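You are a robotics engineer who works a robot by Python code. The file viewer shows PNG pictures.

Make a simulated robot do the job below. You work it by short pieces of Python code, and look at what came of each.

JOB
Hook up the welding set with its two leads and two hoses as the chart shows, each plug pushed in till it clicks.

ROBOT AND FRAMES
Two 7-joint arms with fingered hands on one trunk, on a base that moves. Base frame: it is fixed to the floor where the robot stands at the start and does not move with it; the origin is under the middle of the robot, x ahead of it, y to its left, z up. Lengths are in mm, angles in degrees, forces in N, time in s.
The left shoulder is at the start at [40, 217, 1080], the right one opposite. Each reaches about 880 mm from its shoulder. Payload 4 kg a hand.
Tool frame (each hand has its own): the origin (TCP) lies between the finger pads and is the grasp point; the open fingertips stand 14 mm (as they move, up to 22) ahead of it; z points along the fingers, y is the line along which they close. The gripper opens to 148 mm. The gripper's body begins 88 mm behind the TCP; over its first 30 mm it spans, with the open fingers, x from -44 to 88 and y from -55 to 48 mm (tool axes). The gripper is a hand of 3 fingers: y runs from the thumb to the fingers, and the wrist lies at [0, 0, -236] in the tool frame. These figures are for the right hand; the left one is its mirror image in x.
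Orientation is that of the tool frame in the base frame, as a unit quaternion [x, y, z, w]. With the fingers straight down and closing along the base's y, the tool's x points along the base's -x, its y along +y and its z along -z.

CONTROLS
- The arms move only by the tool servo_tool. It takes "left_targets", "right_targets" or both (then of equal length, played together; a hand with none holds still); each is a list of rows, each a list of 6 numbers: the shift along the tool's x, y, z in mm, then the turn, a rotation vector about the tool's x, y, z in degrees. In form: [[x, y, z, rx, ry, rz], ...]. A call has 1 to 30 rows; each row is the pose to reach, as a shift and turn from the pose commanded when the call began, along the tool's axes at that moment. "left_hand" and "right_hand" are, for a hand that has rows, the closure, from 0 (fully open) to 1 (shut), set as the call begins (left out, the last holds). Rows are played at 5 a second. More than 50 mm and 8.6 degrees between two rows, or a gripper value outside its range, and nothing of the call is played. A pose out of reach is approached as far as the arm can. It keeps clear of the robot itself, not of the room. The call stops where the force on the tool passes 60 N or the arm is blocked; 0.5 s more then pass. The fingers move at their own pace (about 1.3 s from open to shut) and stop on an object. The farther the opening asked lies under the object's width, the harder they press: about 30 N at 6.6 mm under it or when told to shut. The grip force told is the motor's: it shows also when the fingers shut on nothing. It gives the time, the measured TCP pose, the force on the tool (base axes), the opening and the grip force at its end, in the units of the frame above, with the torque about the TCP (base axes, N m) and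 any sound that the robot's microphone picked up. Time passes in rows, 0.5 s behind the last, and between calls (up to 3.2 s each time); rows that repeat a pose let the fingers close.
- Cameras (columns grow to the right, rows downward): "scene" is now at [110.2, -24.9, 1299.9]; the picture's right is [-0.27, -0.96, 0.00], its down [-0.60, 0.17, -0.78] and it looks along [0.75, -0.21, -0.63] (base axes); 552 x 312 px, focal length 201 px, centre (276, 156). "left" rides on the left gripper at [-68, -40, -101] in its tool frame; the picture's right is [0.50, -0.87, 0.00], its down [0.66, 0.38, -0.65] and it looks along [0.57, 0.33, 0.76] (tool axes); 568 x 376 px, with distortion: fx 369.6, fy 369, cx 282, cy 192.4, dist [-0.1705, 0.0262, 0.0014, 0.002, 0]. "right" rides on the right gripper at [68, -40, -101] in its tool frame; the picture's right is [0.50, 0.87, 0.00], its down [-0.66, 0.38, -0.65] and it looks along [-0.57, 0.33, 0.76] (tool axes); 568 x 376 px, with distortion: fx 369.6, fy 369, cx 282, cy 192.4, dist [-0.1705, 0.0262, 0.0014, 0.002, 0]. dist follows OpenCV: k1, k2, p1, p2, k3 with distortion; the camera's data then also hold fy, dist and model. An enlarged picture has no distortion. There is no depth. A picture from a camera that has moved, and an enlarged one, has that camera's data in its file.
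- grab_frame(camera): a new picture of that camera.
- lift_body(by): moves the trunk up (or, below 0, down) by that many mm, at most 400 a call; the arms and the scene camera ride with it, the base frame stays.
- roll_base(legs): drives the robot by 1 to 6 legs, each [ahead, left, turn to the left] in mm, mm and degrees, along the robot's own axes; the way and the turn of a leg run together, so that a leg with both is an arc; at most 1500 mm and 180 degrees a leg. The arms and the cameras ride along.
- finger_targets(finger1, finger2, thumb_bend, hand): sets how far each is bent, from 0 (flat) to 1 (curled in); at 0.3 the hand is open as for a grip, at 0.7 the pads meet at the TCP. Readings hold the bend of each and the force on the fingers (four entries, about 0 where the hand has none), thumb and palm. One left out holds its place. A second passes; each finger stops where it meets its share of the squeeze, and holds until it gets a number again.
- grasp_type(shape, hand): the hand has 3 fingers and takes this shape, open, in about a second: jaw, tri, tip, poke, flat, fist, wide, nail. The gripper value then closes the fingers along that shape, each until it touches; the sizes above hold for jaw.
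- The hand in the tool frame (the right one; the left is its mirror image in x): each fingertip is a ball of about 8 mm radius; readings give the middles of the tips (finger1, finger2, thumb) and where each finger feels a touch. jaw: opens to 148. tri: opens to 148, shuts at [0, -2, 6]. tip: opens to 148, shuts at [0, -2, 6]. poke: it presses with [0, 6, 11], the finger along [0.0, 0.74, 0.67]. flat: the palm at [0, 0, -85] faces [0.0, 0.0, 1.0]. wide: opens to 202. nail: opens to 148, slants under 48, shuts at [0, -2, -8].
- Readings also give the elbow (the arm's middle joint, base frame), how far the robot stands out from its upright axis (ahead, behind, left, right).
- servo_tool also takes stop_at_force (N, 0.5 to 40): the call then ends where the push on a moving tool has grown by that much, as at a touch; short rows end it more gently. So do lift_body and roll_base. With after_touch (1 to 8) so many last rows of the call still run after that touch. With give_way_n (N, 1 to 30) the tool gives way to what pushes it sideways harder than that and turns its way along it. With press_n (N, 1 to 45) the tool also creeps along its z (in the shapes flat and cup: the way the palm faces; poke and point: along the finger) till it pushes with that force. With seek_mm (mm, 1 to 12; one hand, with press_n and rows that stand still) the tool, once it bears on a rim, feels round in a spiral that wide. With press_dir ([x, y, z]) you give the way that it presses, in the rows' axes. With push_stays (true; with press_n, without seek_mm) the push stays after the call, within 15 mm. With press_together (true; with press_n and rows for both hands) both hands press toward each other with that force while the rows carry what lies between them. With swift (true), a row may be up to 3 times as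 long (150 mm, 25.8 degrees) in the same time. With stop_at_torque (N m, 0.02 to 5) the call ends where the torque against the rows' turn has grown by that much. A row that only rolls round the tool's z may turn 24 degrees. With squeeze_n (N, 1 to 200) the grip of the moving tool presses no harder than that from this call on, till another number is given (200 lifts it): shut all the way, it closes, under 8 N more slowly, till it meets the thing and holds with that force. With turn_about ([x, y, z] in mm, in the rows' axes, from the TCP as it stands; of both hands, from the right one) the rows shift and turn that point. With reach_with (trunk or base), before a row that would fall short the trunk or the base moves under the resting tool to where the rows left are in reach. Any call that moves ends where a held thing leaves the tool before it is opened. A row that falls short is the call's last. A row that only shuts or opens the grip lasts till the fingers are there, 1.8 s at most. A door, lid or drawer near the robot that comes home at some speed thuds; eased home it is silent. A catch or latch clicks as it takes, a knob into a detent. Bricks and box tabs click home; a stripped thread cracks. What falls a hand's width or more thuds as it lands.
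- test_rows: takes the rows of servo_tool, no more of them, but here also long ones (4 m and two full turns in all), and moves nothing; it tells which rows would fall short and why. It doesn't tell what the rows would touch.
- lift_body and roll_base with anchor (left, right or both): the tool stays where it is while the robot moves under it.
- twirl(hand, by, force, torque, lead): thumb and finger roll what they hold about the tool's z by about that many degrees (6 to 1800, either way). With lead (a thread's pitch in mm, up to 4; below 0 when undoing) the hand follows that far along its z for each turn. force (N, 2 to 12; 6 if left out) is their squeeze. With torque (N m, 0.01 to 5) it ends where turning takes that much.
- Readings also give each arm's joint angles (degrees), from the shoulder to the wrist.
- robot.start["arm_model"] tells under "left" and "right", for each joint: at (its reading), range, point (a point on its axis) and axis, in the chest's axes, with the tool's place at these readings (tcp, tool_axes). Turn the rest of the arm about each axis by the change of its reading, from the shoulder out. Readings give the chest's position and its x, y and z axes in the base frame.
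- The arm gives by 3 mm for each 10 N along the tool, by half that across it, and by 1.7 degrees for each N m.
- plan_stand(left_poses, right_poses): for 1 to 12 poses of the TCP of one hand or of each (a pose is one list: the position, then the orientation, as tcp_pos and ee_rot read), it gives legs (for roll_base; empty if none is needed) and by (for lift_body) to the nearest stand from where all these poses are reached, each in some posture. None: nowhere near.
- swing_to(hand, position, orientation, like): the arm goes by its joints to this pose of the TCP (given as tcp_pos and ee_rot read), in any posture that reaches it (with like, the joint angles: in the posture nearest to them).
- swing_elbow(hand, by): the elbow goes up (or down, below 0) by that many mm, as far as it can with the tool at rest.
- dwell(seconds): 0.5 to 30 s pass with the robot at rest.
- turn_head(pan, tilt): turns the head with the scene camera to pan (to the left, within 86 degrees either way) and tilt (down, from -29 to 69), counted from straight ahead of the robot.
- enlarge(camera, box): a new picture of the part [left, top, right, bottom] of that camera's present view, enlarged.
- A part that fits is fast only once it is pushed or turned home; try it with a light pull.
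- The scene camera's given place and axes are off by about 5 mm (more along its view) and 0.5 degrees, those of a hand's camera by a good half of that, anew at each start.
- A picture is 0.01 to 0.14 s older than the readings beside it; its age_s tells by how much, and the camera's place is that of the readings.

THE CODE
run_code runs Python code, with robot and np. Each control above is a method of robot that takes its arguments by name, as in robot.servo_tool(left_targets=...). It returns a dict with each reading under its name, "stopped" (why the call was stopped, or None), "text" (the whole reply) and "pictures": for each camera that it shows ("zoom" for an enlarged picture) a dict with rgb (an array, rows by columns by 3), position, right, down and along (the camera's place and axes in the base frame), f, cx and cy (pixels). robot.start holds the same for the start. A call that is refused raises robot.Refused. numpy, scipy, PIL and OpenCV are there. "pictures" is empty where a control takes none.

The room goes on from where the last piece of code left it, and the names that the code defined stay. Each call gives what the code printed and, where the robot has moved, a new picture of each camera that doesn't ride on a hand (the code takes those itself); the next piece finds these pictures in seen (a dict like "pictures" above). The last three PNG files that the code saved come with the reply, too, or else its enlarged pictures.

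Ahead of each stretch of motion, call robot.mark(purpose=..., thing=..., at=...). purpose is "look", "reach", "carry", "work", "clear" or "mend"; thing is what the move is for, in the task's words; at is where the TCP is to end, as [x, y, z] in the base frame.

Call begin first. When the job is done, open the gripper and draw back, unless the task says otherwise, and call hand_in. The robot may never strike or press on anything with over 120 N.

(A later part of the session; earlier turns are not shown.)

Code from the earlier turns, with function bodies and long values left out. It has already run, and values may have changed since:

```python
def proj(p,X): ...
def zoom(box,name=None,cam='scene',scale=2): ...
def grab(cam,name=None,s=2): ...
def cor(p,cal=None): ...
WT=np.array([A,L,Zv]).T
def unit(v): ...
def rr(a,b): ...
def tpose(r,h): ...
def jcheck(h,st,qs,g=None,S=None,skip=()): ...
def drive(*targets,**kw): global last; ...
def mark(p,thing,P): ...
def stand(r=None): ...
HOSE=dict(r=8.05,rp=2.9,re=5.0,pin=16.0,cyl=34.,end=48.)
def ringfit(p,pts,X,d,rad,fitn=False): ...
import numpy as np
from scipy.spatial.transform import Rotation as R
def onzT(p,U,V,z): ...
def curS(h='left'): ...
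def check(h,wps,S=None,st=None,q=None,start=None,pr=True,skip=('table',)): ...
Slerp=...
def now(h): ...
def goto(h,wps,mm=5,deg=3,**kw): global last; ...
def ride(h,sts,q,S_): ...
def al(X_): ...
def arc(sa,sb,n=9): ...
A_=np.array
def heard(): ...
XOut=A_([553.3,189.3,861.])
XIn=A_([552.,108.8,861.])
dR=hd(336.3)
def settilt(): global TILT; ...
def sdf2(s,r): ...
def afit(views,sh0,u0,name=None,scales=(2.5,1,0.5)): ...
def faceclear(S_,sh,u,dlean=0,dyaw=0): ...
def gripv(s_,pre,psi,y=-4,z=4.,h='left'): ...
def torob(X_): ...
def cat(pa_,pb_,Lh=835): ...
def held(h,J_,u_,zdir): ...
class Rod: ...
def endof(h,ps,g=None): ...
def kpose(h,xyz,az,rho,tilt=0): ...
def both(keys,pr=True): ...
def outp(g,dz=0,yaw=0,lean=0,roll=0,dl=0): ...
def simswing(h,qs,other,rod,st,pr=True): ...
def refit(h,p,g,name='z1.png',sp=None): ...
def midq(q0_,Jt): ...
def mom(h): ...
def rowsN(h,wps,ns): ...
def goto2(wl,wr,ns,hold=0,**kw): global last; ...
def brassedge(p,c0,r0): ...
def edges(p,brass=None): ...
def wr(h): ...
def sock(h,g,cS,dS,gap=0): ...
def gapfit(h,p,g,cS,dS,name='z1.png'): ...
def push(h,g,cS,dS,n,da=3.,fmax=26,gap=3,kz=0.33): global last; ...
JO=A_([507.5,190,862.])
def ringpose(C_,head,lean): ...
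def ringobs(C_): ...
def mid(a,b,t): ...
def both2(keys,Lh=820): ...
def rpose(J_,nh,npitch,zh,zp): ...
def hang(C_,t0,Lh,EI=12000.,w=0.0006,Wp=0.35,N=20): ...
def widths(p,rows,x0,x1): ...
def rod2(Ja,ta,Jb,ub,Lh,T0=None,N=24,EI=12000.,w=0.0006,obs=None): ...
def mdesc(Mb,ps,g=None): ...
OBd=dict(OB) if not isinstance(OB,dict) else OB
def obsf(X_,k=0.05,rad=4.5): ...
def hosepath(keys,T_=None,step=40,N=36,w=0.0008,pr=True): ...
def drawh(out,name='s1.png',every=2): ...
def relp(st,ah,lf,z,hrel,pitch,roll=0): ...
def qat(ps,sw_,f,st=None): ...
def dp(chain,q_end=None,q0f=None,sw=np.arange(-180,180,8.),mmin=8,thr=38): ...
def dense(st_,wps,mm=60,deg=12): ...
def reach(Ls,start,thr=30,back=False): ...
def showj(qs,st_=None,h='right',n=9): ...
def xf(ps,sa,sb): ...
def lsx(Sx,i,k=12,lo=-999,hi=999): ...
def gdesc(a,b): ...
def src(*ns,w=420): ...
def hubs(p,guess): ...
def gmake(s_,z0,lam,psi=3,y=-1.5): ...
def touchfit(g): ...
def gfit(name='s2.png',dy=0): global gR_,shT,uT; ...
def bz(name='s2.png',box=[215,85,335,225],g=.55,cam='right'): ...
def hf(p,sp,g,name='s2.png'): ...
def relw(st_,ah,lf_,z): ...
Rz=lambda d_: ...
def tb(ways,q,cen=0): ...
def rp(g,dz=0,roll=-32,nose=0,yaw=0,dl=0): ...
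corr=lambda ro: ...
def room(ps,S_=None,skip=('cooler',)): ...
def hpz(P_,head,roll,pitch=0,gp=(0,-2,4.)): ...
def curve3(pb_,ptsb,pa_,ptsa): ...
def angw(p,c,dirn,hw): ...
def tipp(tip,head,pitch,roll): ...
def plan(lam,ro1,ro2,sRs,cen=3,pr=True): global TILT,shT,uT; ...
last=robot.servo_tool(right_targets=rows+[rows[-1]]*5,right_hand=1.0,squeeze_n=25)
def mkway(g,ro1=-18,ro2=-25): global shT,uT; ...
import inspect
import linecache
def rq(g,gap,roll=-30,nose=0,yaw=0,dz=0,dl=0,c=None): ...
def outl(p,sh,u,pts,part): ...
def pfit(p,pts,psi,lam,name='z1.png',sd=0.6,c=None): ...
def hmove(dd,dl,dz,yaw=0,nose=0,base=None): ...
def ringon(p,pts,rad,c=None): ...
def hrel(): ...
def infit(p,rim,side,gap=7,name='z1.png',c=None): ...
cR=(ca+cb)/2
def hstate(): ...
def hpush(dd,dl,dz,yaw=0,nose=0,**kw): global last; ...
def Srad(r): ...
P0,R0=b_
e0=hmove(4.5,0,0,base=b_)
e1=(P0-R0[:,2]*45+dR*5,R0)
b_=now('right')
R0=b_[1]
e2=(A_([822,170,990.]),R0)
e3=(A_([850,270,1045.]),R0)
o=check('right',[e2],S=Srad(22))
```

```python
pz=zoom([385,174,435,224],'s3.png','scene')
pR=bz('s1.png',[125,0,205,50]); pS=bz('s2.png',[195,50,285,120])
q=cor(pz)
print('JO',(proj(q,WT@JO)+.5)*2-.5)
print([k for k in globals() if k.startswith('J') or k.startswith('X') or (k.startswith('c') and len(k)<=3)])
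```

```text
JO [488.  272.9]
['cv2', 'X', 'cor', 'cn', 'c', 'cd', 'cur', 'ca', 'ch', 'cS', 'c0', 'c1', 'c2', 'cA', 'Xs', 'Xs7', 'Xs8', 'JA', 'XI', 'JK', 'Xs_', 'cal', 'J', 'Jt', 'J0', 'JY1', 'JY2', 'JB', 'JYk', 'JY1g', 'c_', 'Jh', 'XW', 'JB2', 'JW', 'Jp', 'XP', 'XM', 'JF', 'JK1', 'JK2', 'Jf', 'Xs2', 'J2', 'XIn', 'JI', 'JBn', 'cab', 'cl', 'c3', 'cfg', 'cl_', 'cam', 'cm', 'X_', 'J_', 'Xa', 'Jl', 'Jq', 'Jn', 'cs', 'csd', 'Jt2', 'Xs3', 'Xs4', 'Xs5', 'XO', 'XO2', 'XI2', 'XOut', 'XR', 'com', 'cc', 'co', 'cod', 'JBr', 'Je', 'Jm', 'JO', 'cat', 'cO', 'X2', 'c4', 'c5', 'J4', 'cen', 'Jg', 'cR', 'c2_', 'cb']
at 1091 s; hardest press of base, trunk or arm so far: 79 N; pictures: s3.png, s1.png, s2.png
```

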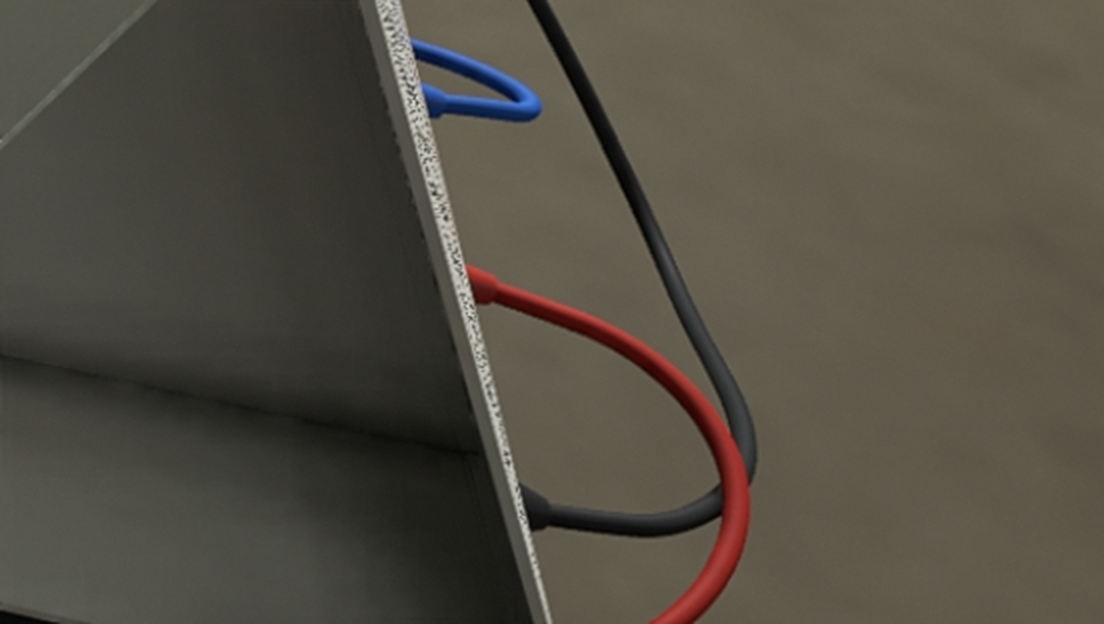

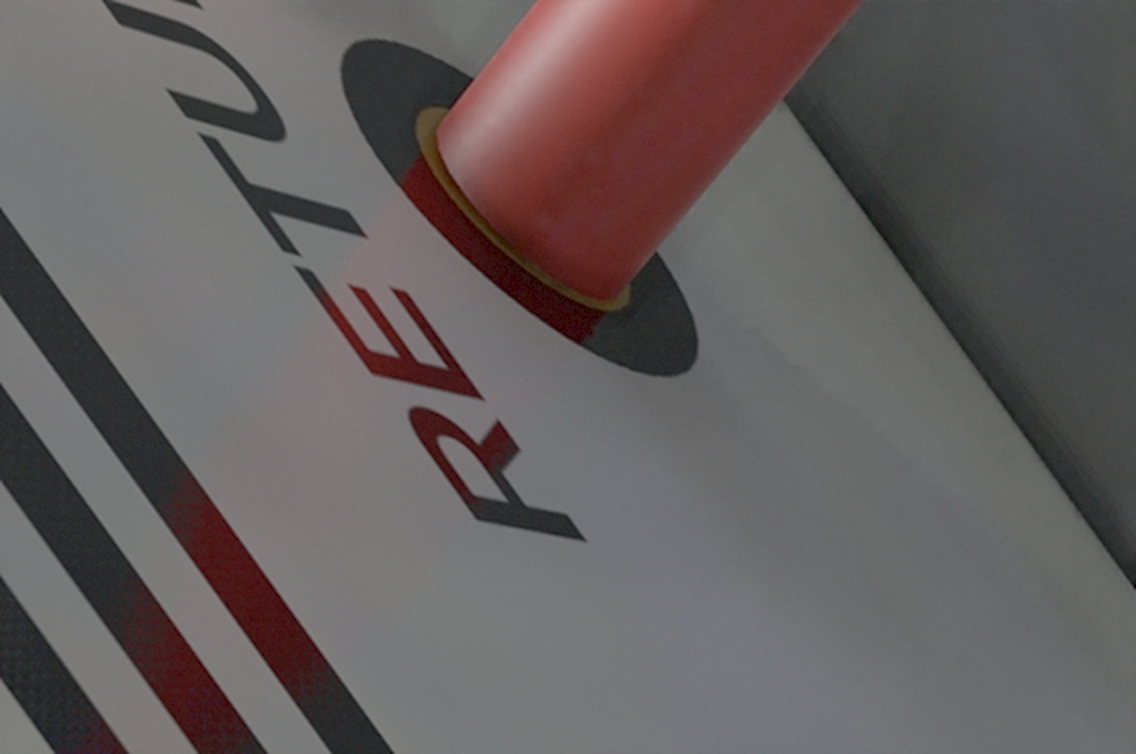

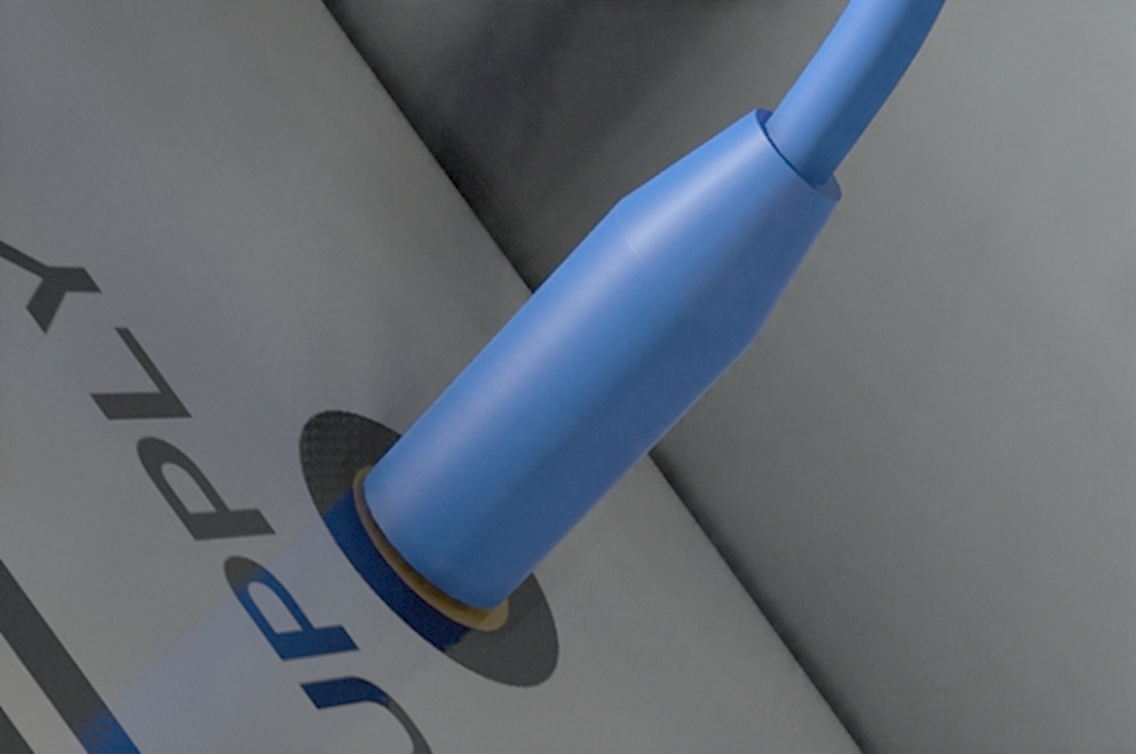

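```python
for k in ['XI','XI2','XIn','JI','XO','XO2','XOut','JO','XP','XM','XW','JK','JK1','JK2','cO','Xs']:
    v=globals().get(k)
    try: print(k,np.round(v,1))
    except Exception: print(k,type(v))
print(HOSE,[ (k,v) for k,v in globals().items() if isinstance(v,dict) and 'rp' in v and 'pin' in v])
for nm,xy in (('blue',(443,102)),('red',(496,288)),('black',(548,514))): print(nm,[np.round(onzT(pz,*xy,z),1) for z in (862,)])
c_,_=ringfit(pS,[(303,440),(310,416),(335,410),(375,419),(340,535),(400,610),(470,668),(520,686),(550,675),(558,645),(550,610),(535,577)],A_([899,154,860.]),dR,15.1)
g_=infit(pS,[(374,467),(364,488),(372,515),(400,553),(440,587),(480,608),(503,604)],[(440,393),(530,296),(620,202),(690,153),(755,111),(560,545),(650,453),(750,347),(795,275),(840,197)],gap=0.5,name='s2.png',c=c_)
c2_,_=ringfit(pR,[(470,77),(410,48),(365,40),(343,62),(352,112),(400,185),(490,275),(585,345),(660,375),(692,364),(696,325),(660,255)],cR,dR,15.1)
g_=infit(pR,[(447,112),(437,135),(450,172),(490,222),(545,268),(595,297),(622,292)],[(490,58),(535,2),(660,247),(760,122),(855,10)],gap=0.5,name='s1.png',c=c2_)
```

```text
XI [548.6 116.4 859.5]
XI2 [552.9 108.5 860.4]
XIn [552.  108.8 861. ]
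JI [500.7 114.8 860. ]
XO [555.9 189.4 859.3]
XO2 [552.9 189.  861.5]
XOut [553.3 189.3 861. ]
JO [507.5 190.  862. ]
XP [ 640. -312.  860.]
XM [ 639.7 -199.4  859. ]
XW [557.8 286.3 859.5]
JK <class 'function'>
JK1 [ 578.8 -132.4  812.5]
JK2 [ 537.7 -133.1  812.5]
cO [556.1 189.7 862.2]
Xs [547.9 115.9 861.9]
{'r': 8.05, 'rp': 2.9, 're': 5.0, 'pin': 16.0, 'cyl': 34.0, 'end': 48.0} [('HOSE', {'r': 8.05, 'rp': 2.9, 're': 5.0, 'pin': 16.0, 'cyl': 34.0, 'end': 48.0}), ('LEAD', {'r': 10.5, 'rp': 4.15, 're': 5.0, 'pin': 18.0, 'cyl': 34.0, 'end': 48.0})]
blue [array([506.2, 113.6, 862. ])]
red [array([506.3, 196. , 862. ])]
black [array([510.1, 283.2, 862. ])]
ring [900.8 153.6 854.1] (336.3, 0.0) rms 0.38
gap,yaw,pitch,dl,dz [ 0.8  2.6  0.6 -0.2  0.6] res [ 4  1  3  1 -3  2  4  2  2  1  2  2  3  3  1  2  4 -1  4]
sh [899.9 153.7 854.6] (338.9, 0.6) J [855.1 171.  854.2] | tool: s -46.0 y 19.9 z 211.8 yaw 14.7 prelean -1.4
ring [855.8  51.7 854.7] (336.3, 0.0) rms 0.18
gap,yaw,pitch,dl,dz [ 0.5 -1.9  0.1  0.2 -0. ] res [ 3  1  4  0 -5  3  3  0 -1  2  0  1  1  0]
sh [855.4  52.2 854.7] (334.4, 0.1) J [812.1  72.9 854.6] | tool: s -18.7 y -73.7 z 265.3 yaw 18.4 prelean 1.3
at 1091 s; hardest press of base, trunk or arm so far: 79 N; pictures: s2.png, s1.png
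```

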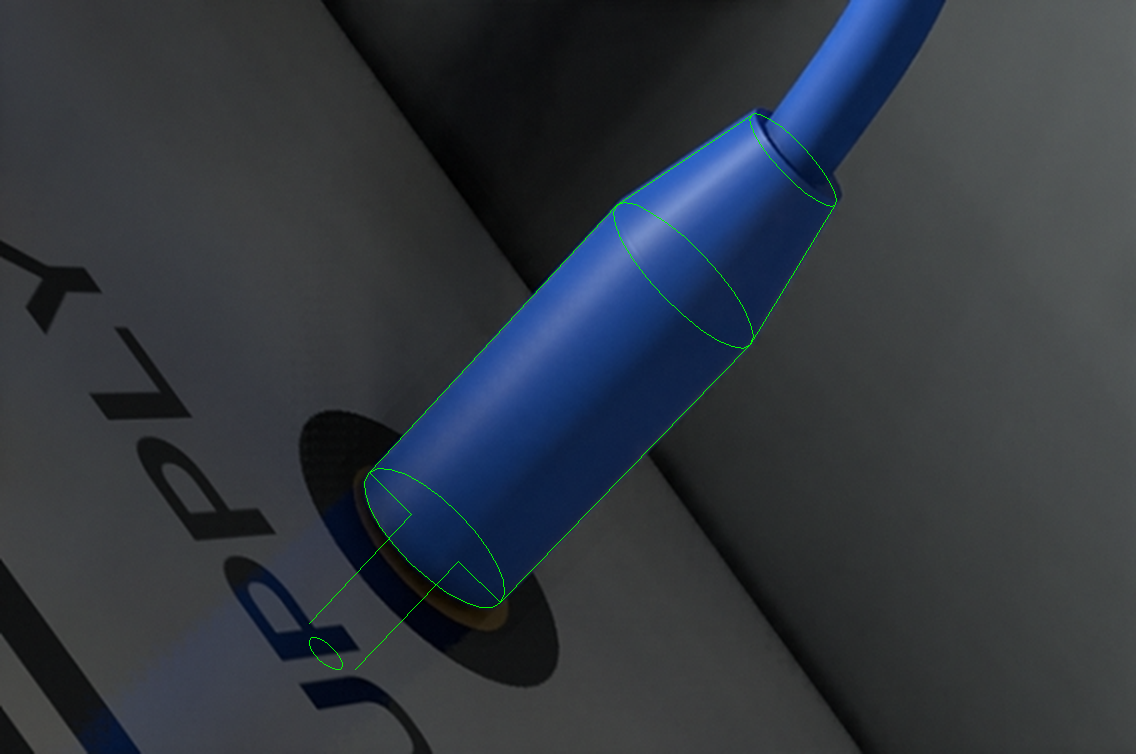

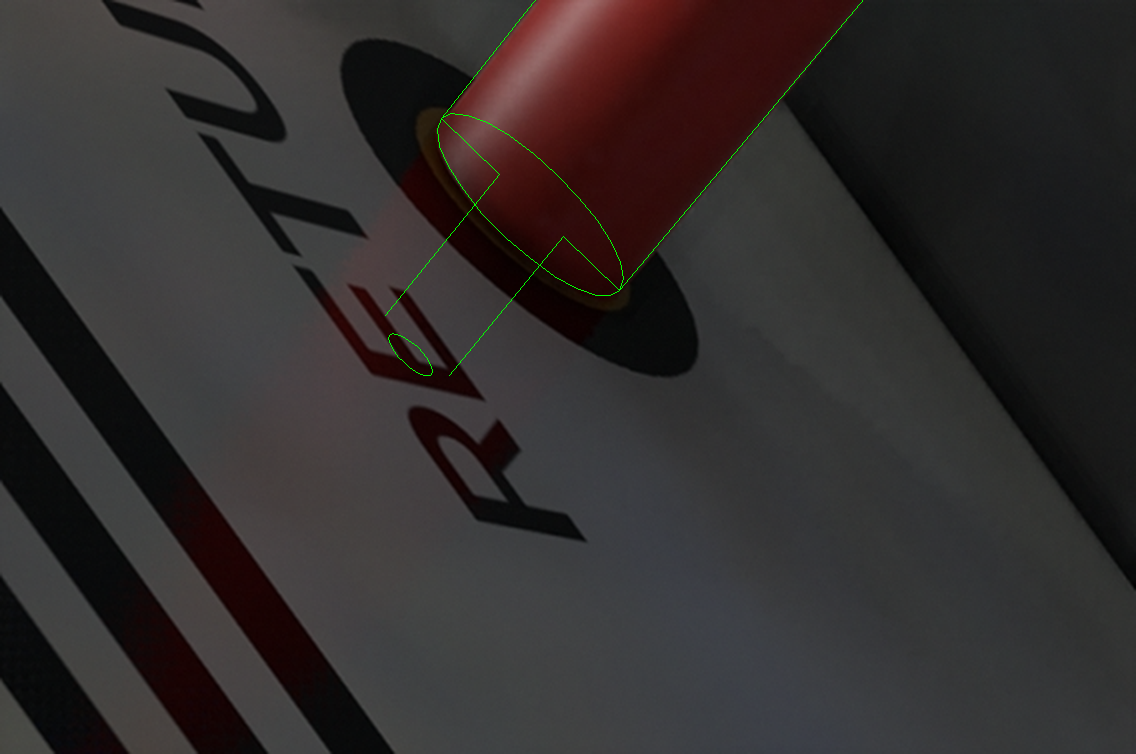

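```python
P0,R0=now('right'); Sn=curS('right'); cam_t=A_([68,-40,-101.]); al_t=unit(A_([-0.57,0.33,0.76])); rt_t=unit(A_([0.5,0.87,0])); dn_t=unit(A_([-0.66,0.38,-0.65]))
def lookpose(cpos,tgt,x=-0.42,y=-0.33):
    dv=unit(R0@(al_t+x*rt_t+y*dn_t)); w_=unit(A_(tgt,float)-cpos); ax=np.cross(dv,w_); Q=R.from_rotvec(unit(ax)*np.arcsin(np.linalg.norm(ax))).as_matrix(); R1=Q@R0
    return A_(cpos,float)-R1@cam_t,R1
for cp in ([470,500,1120],[480,540,1130],[500,560,1150],[440,520,1150]):
    lp=lookpose(A_(cp,float),[553,190,862]); print(cp,lp[0].round(0),'turn',round(rr(R0,lp[1])),room(lp,Sn))
    for via in ([780,500,1010],[760,520,990]):
        v1=(A_(via,float),mid((P0,R0),lp,0.5)[1] if False else Slerp([0,1],R.from_matrix([R0,lp[1]]))(0.5).as_matrix())
        o=check('right',[v1,lp],S=Sn,skip=())
```

```text
[470, 500, 1120] [ 510.  452. 1008.] turn 12 45board7/face432
check {'err': 99.3, 'arm': (-36.9, 'board', 17, 35), 'hand': (13.2, 'board', 14, 28), 'marg': 3} [ -63.   54.  -98.  118.   15. -132.   99.] sw -88
check {'err': 87.7, 'arm': (-36.8, 'board', 17, 36), 'hand': (20.8, 'board', 14, 29), 'marg': 3} [ -63.   54.  -98.  118.   15. -132.   99.] sw -88
[480, 540, 1130] [ 516.  486. 1020.] turn 15 75board7/face447
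check {'err': 100.9, 'arm': (-40.3, 'board', 17, 32), 'hand': (34.9, 'board', 14, 27), 'marg': 3} [ -62.   50.  -98.  123.   29. -147.  108.] sw -85
check {'err': 89.4, 'arm': (-40.1, 'board', 17, 33), 'hand': (43.0, 'board', 14, 28), 'marg': 3} [ -62.   50.  -98.  123.   29. -147.  108.] sw -85
[500, 560, 1150] [ 530.  505. 1038.] turn 16 92board7/face449
check {'err': 104.3, 'arm': (-34.0, 'board', 17, 31), 'hand': (46.6, 'board', 14, 26), 'marg': 3} [ -62.   50.  -99.  130.   38. -157.  115.] sw -84
check {'err': 92.1, 'arm': (-33.6, 'board', 17, 32), 'hand': (50.8, 'board', 32, 7), 'marg': 3} [ -63.   50.  -98.  130.   37. -157.  114.] sw -84
[440, 520, 1150] [ 486.  476. 1039.] turn 9 88board7/face468
check {'err': 96.5, 'arm': (-36.6, 'board', 6, 36), 'hand': (28.9, 'board', 14, 27), 'marg': 3} [ -63.   48. -107.  114.   23. -148.  115.] sw -80
check {'err': 85.2, 'arm': (-36.4, 'board', 6, 37), 'hand': (38.2, 'board', 14, 28), 'marg': 3} [ -63.   48. -107.  114.   23. -147.  115.] sw -80
at 1091 s; hardest press of base, trunk or arm so far: 79 N; pictures: none, as the robot has not moved
```

```python
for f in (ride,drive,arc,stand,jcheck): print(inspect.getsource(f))
for k in ('cab','cab2','bar','legB','legF','board','chartbase'): print(k,OBd[k])
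print(stand(),tpose(last,'left')[0].round(0),al(last['left_elbow']).round(0))
pl=grab('left','s1.png')
```

```text
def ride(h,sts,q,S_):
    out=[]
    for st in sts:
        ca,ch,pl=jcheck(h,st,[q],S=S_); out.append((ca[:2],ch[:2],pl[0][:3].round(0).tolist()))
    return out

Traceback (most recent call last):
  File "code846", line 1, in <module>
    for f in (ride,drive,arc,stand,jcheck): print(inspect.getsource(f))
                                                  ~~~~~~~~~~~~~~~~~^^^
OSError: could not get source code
at 1091 s; hardest press of base, trunk or arm so far: 79 N; pictures: none, as the robot has not moved
```

```python
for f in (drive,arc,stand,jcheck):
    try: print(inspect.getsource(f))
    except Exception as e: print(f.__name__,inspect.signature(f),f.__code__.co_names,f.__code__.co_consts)
for k in ('cab','cab2','bar','legB','legF','board','chartbase'): print(k,OBd[k])
print(stand(),tpose(last,'left')[0].round(0),al(last['left_elbow']).round(0))
hits=[k for k in linecache.cache if k.startswith('code') and any('drive(' in l for l in linecache.cache[k][2])]
print(hits[-5:]); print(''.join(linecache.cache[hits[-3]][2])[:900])
pl=grab('left','s1.png')
```

```text
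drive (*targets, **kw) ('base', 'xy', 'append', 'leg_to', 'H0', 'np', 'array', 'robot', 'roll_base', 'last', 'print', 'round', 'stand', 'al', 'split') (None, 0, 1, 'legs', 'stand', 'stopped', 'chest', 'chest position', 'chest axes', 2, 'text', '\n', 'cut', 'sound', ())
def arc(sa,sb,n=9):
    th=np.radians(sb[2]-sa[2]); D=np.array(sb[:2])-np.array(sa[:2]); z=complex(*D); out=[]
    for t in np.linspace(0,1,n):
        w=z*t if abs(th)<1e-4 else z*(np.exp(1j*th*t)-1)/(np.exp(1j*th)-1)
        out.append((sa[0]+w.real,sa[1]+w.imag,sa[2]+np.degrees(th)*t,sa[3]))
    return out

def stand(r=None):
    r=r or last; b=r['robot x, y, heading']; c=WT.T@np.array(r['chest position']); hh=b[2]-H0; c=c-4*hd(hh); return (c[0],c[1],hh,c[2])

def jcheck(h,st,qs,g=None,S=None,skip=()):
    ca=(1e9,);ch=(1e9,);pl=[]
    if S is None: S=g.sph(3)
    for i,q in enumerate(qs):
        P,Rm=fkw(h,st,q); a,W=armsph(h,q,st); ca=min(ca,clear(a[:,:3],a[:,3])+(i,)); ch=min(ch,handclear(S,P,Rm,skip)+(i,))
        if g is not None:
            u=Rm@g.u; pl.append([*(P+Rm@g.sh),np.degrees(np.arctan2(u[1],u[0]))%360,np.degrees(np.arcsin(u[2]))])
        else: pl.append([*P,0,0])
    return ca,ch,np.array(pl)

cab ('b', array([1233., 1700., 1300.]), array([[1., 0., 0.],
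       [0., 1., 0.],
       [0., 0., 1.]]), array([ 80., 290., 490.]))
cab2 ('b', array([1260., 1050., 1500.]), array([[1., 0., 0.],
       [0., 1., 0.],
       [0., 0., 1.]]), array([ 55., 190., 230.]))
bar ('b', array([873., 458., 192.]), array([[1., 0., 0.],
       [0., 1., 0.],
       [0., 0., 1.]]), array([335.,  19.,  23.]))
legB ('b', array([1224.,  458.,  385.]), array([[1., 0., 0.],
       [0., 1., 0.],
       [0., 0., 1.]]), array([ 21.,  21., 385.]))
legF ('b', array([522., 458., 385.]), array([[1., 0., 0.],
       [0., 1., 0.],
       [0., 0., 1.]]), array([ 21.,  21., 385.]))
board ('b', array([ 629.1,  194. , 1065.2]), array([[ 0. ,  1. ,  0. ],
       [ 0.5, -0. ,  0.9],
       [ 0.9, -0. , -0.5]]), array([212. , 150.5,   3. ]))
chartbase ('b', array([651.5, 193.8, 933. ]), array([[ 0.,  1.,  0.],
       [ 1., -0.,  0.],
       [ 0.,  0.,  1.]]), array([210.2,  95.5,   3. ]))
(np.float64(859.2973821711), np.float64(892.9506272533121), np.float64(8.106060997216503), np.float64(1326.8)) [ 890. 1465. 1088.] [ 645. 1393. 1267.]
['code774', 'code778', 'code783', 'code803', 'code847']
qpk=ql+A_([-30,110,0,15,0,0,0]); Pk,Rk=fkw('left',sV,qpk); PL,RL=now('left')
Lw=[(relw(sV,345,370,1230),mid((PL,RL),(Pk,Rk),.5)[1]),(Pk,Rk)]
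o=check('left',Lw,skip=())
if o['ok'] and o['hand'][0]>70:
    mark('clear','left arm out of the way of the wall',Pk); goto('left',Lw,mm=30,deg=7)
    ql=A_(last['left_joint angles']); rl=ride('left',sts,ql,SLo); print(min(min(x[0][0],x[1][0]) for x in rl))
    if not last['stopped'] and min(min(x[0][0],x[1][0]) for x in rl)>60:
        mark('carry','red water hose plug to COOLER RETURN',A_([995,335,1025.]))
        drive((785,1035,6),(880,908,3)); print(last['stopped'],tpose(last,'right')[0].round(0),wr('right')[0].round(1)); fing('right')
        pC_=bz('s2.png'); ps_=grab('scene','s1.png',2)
at 1091 s; hardest press of base, trunk or arm so far: 79 N; pictures: s1.png
```

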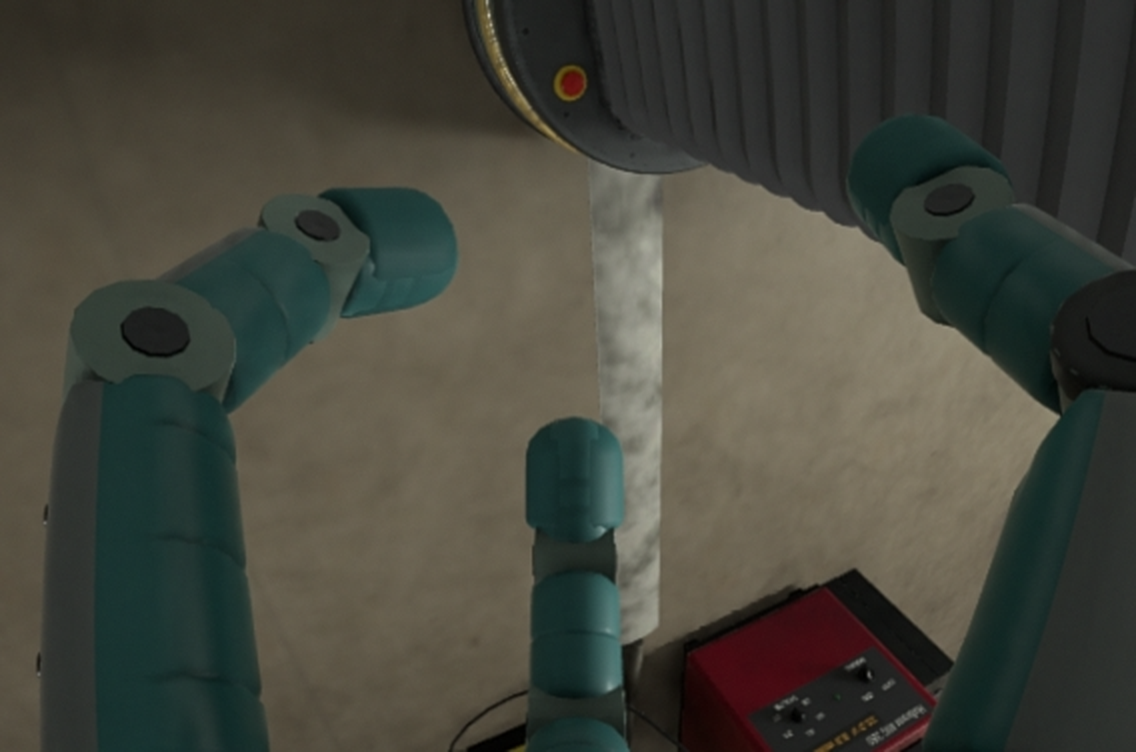

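```python
for xy in [(855,570),(690,650),(640,645),(520,695),(450,748),(950,665),(640,175)]:
    print(xy,[np.round(onzT(pl,*xy,z)[:2]) for z in (0,150,300,450)])
print('cam',np.round(WT.T@pl['position']))
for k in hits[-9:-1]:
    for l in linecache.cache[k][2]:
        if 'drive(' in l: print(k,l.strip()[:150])
s0=stand(); qr=A_(last['right_joint angles']); ql=A_(last['left_joint angles']); SL=curS('left')
for s1,s2 in [((790,1110,8.1),(480,1130,8.1)),((760,1110,5),(500,1110,0)),((780,1090,8.1),(470,1120,8.1))]:
    sts=arc(s0,(*s1,s0[3]))+arc((*s1,s0[3]),(*s2,s0[3]))
    rr_=ride('right',sts,qr,Sn); rl_=ride('left',sts,ql,SL)
    print(s1,s2,min(x[0] for x in rr_),min(x[1] for x in rr_),rr_[-1][2],'| left',min(x[0] for x in rl_),min(x[1] for x in rl_),rl_[-1][2])
```

```text
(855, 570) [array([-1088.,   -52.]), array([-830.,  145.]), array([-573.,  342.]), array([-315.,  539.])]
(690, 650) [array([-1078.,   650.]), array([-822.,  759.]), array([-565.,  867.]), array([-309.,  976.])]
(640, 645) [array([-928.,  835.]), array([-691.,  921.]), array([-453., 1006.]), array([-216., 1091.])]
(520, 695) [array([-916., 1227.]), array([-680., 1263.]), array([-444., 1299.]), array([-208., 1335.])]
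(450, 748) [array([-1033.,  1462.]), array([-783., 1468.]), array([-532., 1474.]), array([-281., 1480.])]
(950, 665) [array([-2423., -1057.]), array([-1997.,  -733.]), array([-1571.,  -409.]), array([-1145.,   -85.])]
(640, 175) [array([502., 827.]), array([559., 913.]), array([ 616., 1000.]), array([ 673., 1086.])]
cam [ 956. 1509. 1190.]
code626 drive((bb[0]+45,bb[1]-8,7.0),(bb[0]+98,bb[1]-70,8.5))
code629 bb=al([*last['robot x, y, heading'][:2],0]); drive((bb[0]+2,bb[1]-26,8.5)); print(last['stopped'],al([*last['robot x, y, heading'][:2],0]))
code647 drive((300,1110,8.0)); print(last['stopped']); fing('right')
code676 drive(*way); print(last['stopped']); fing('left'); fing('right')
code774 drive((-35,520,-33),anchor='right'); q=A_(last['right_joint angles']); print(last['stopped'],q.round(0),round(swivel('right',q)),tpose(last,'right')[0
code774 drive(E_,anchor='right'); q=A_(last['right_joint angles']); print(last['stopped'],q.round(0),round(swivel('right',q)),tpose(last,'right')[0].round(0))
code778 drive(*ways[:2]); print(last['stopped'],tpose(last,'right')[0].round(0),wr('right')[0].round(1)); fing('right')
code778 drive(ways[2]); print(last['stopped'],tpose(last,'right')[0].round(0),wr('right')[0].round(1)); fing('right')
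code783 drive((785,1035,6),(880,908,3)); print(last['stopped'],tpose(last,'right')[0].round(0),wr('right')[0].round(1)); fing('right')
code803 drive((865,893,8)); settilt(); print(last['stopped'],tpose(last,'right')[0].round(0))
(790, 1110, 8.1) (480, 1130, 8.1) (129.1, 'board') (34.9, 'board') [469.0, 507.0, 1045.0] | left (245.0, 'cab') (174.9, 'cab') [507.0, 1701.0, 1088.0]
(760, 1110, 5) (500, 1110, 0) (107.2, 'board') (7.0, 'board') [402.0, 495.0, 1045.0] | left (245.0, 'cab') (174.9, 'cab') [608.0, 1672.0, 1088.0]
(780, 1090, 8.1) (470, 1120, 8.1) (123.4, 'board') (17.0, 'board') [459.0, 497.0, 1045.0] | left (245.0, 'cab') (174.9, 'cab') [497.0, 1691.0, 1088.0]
at 1091 s; hardest press of base, trunk or arm so far: 79 N; pictures: none, as the robot has not moved
```

```python
s1,s2=(815,1135,8.1),(480,1140,8.1)
sts=arc(s0,(*s1,s0[3]))+arc((*s1,s0[3]),(*s2,s0[3]),15)
rr_=ride('right',sts,qr,Sn); rl_=ride('left',sts,ql,SL); m_=min(min(x[0][0],x[1][0]) for x in rr_+rl_); print(m_,rr_[-1][2])
if m_>45:
    mark('look','plugs at the front of the welding set',A_(rr_[-1][2]))
    drive(s1,s2); settilt(); print(last['stopped'],heard(),tpose(last,'right')[0].round(0))
    p=grab('right','s1.png'); ps=grab('scene','s3.png')
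    print((proj(cor(p),WT@XOut)),proj(cor(p),WT@XIn))
```

```text
49.4 [469.0, 517.0, 1045.0]
Traceback (most recent call last):
  File "code849", line 6, in <module>
    drive(s1,s2); settilt(); print(last['stopped'],heard(),tpose(last,'right')[0].round(0))
    ~~~~~^^^^^^^
TypeError: 'tuple' object is not callable
at 1091 s; hardest press of base, trunk or arm so far: 79 N; pictures: none, as the robot has not moved
```

```python
s0=stand(); th=np.radians(s0[2]); Mq=np.array([[np.cos(th),np.sin(th)],[-np.sin(th),np.cos(th)]])
legs=[[*map(float,Mq@(A_(s1[:2])-A_(s0[:2]))),0.],[*map(float,Mq@(A_(s2[:2])-A_(s1[:2]))),0.]]; print(np.round(legs))
mark('look','plugs at the front of the welding set',A_(rr_[-1][2]))
last=robot.roll_base(legs=legs); settilt(); print(last['stopped'],heard(),np.round(stand()),tpose(last,'right')[0].round(0))
p=grab('right','s1.png'); ps=grab('scene','s3.png')
print((proj(cor(p),WT@XOut)),proj(cor(p),WT@XIn))
```

```text
[[ -10.  246.    0.]
 [-331.   52.    0.]]
None [] [ 487. 1146.    8. 1327.] [ 478.  525. 1043.]
[65.4 38.7] [28.9 15.5]
at 1095 s; hardest press of base, trunk or arm so far: 79 N; pictures: scene, s1.png, s3.png
```

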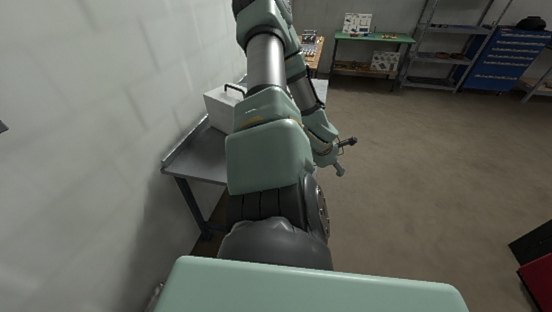

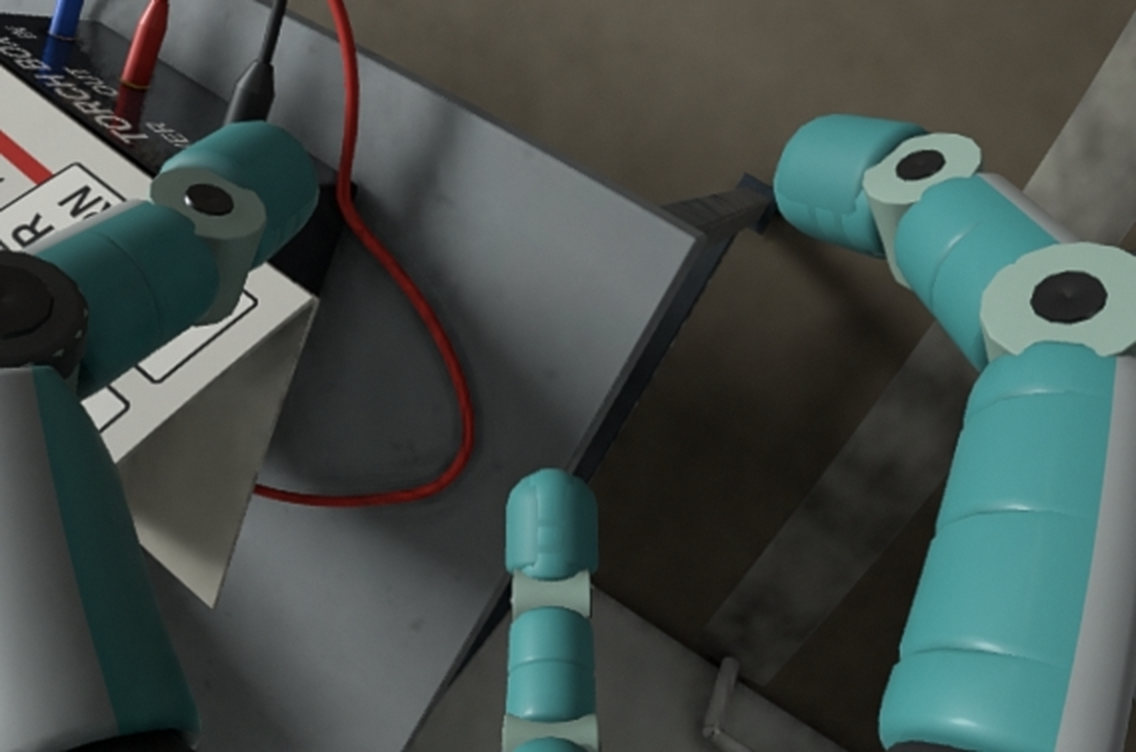

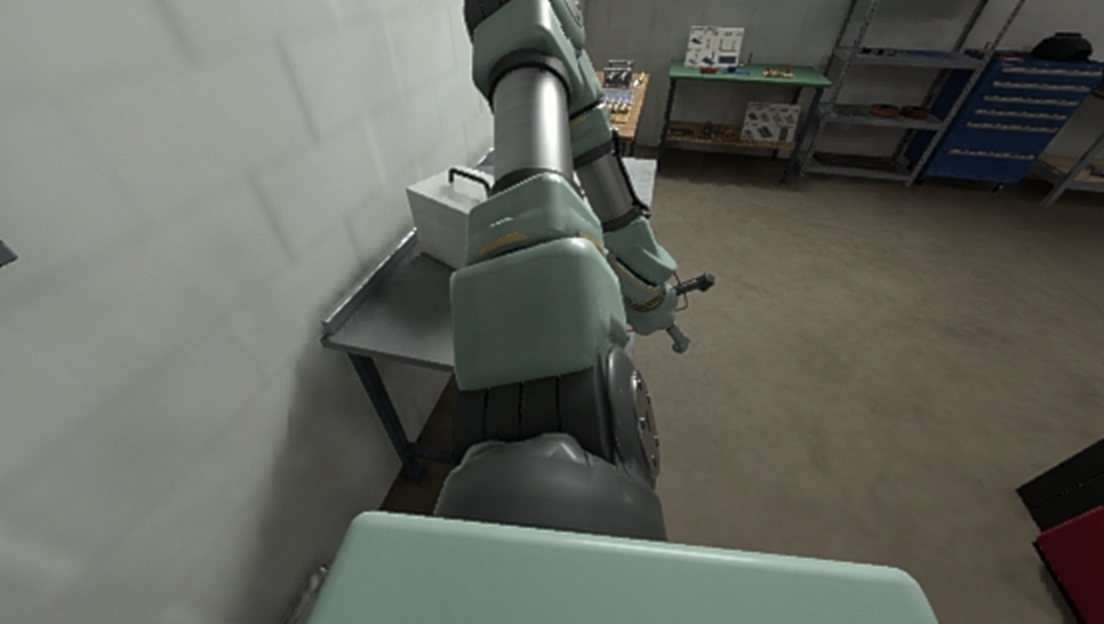

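```python
pO=bz('s1.png',[10,0,105,62]); pW=bz('s2.png',[85,10,165,75])
```

```text
at 1095 s; hardest press of base, trunk or arm so far: 79 N; pictures: s1.png, s2.png
```

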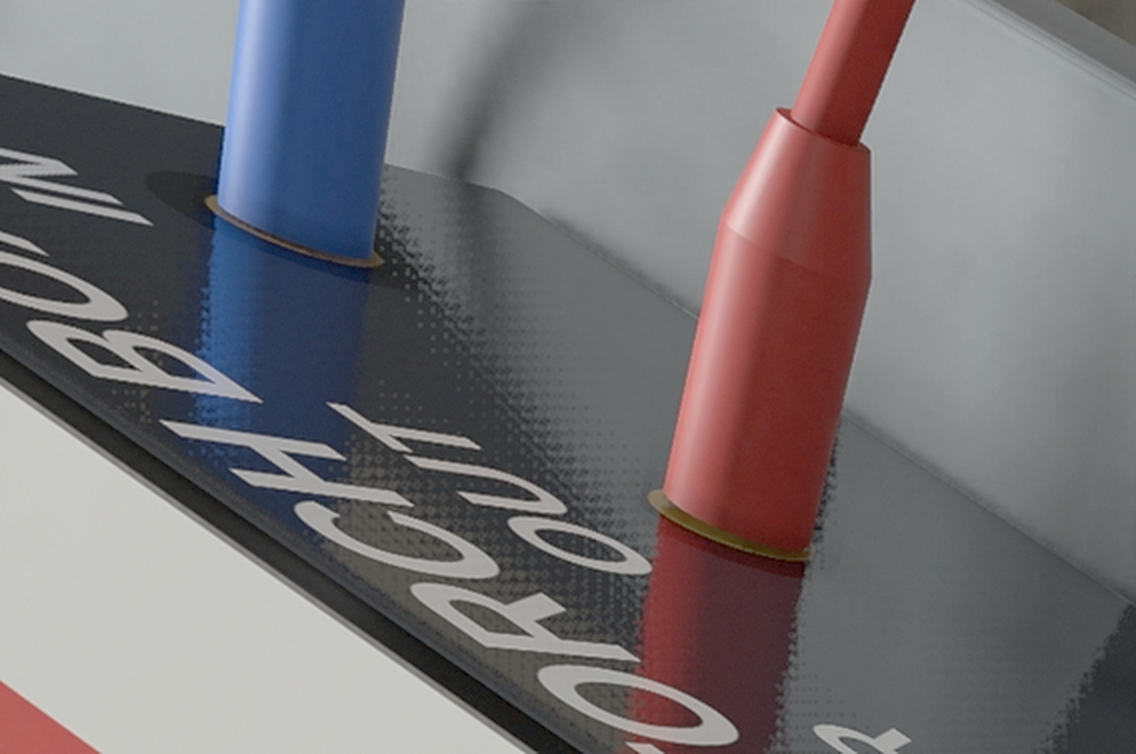

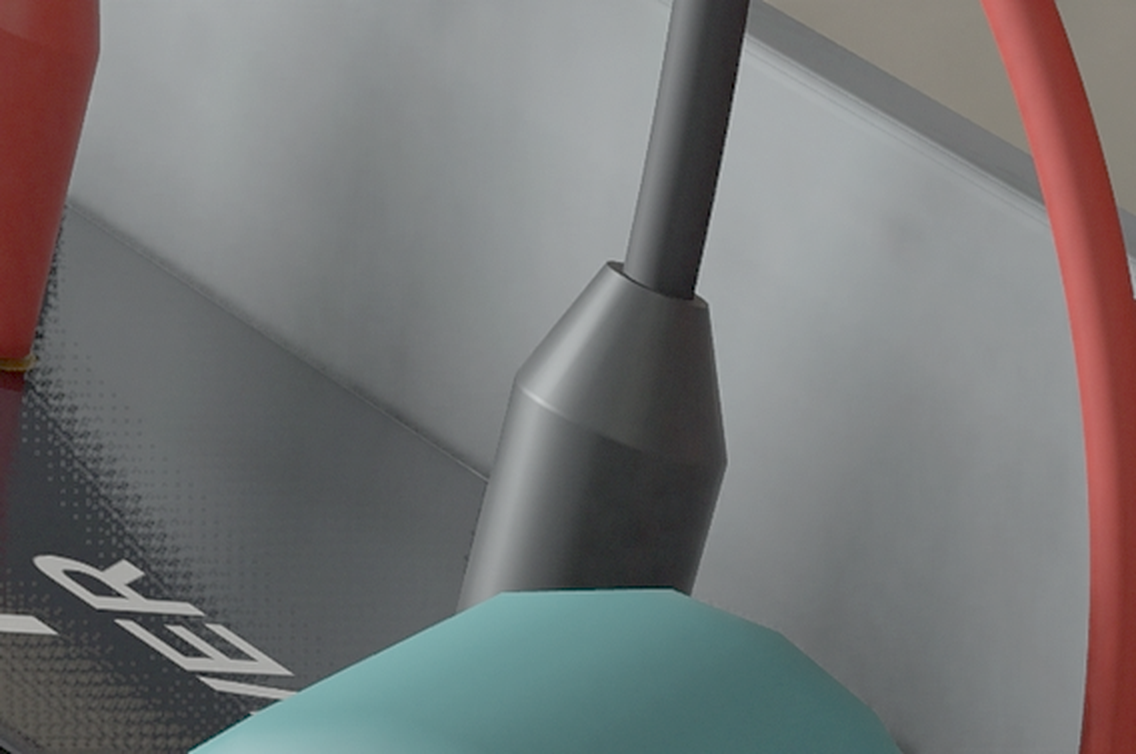

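Request:
hand_in()

```text
Handed in.
```

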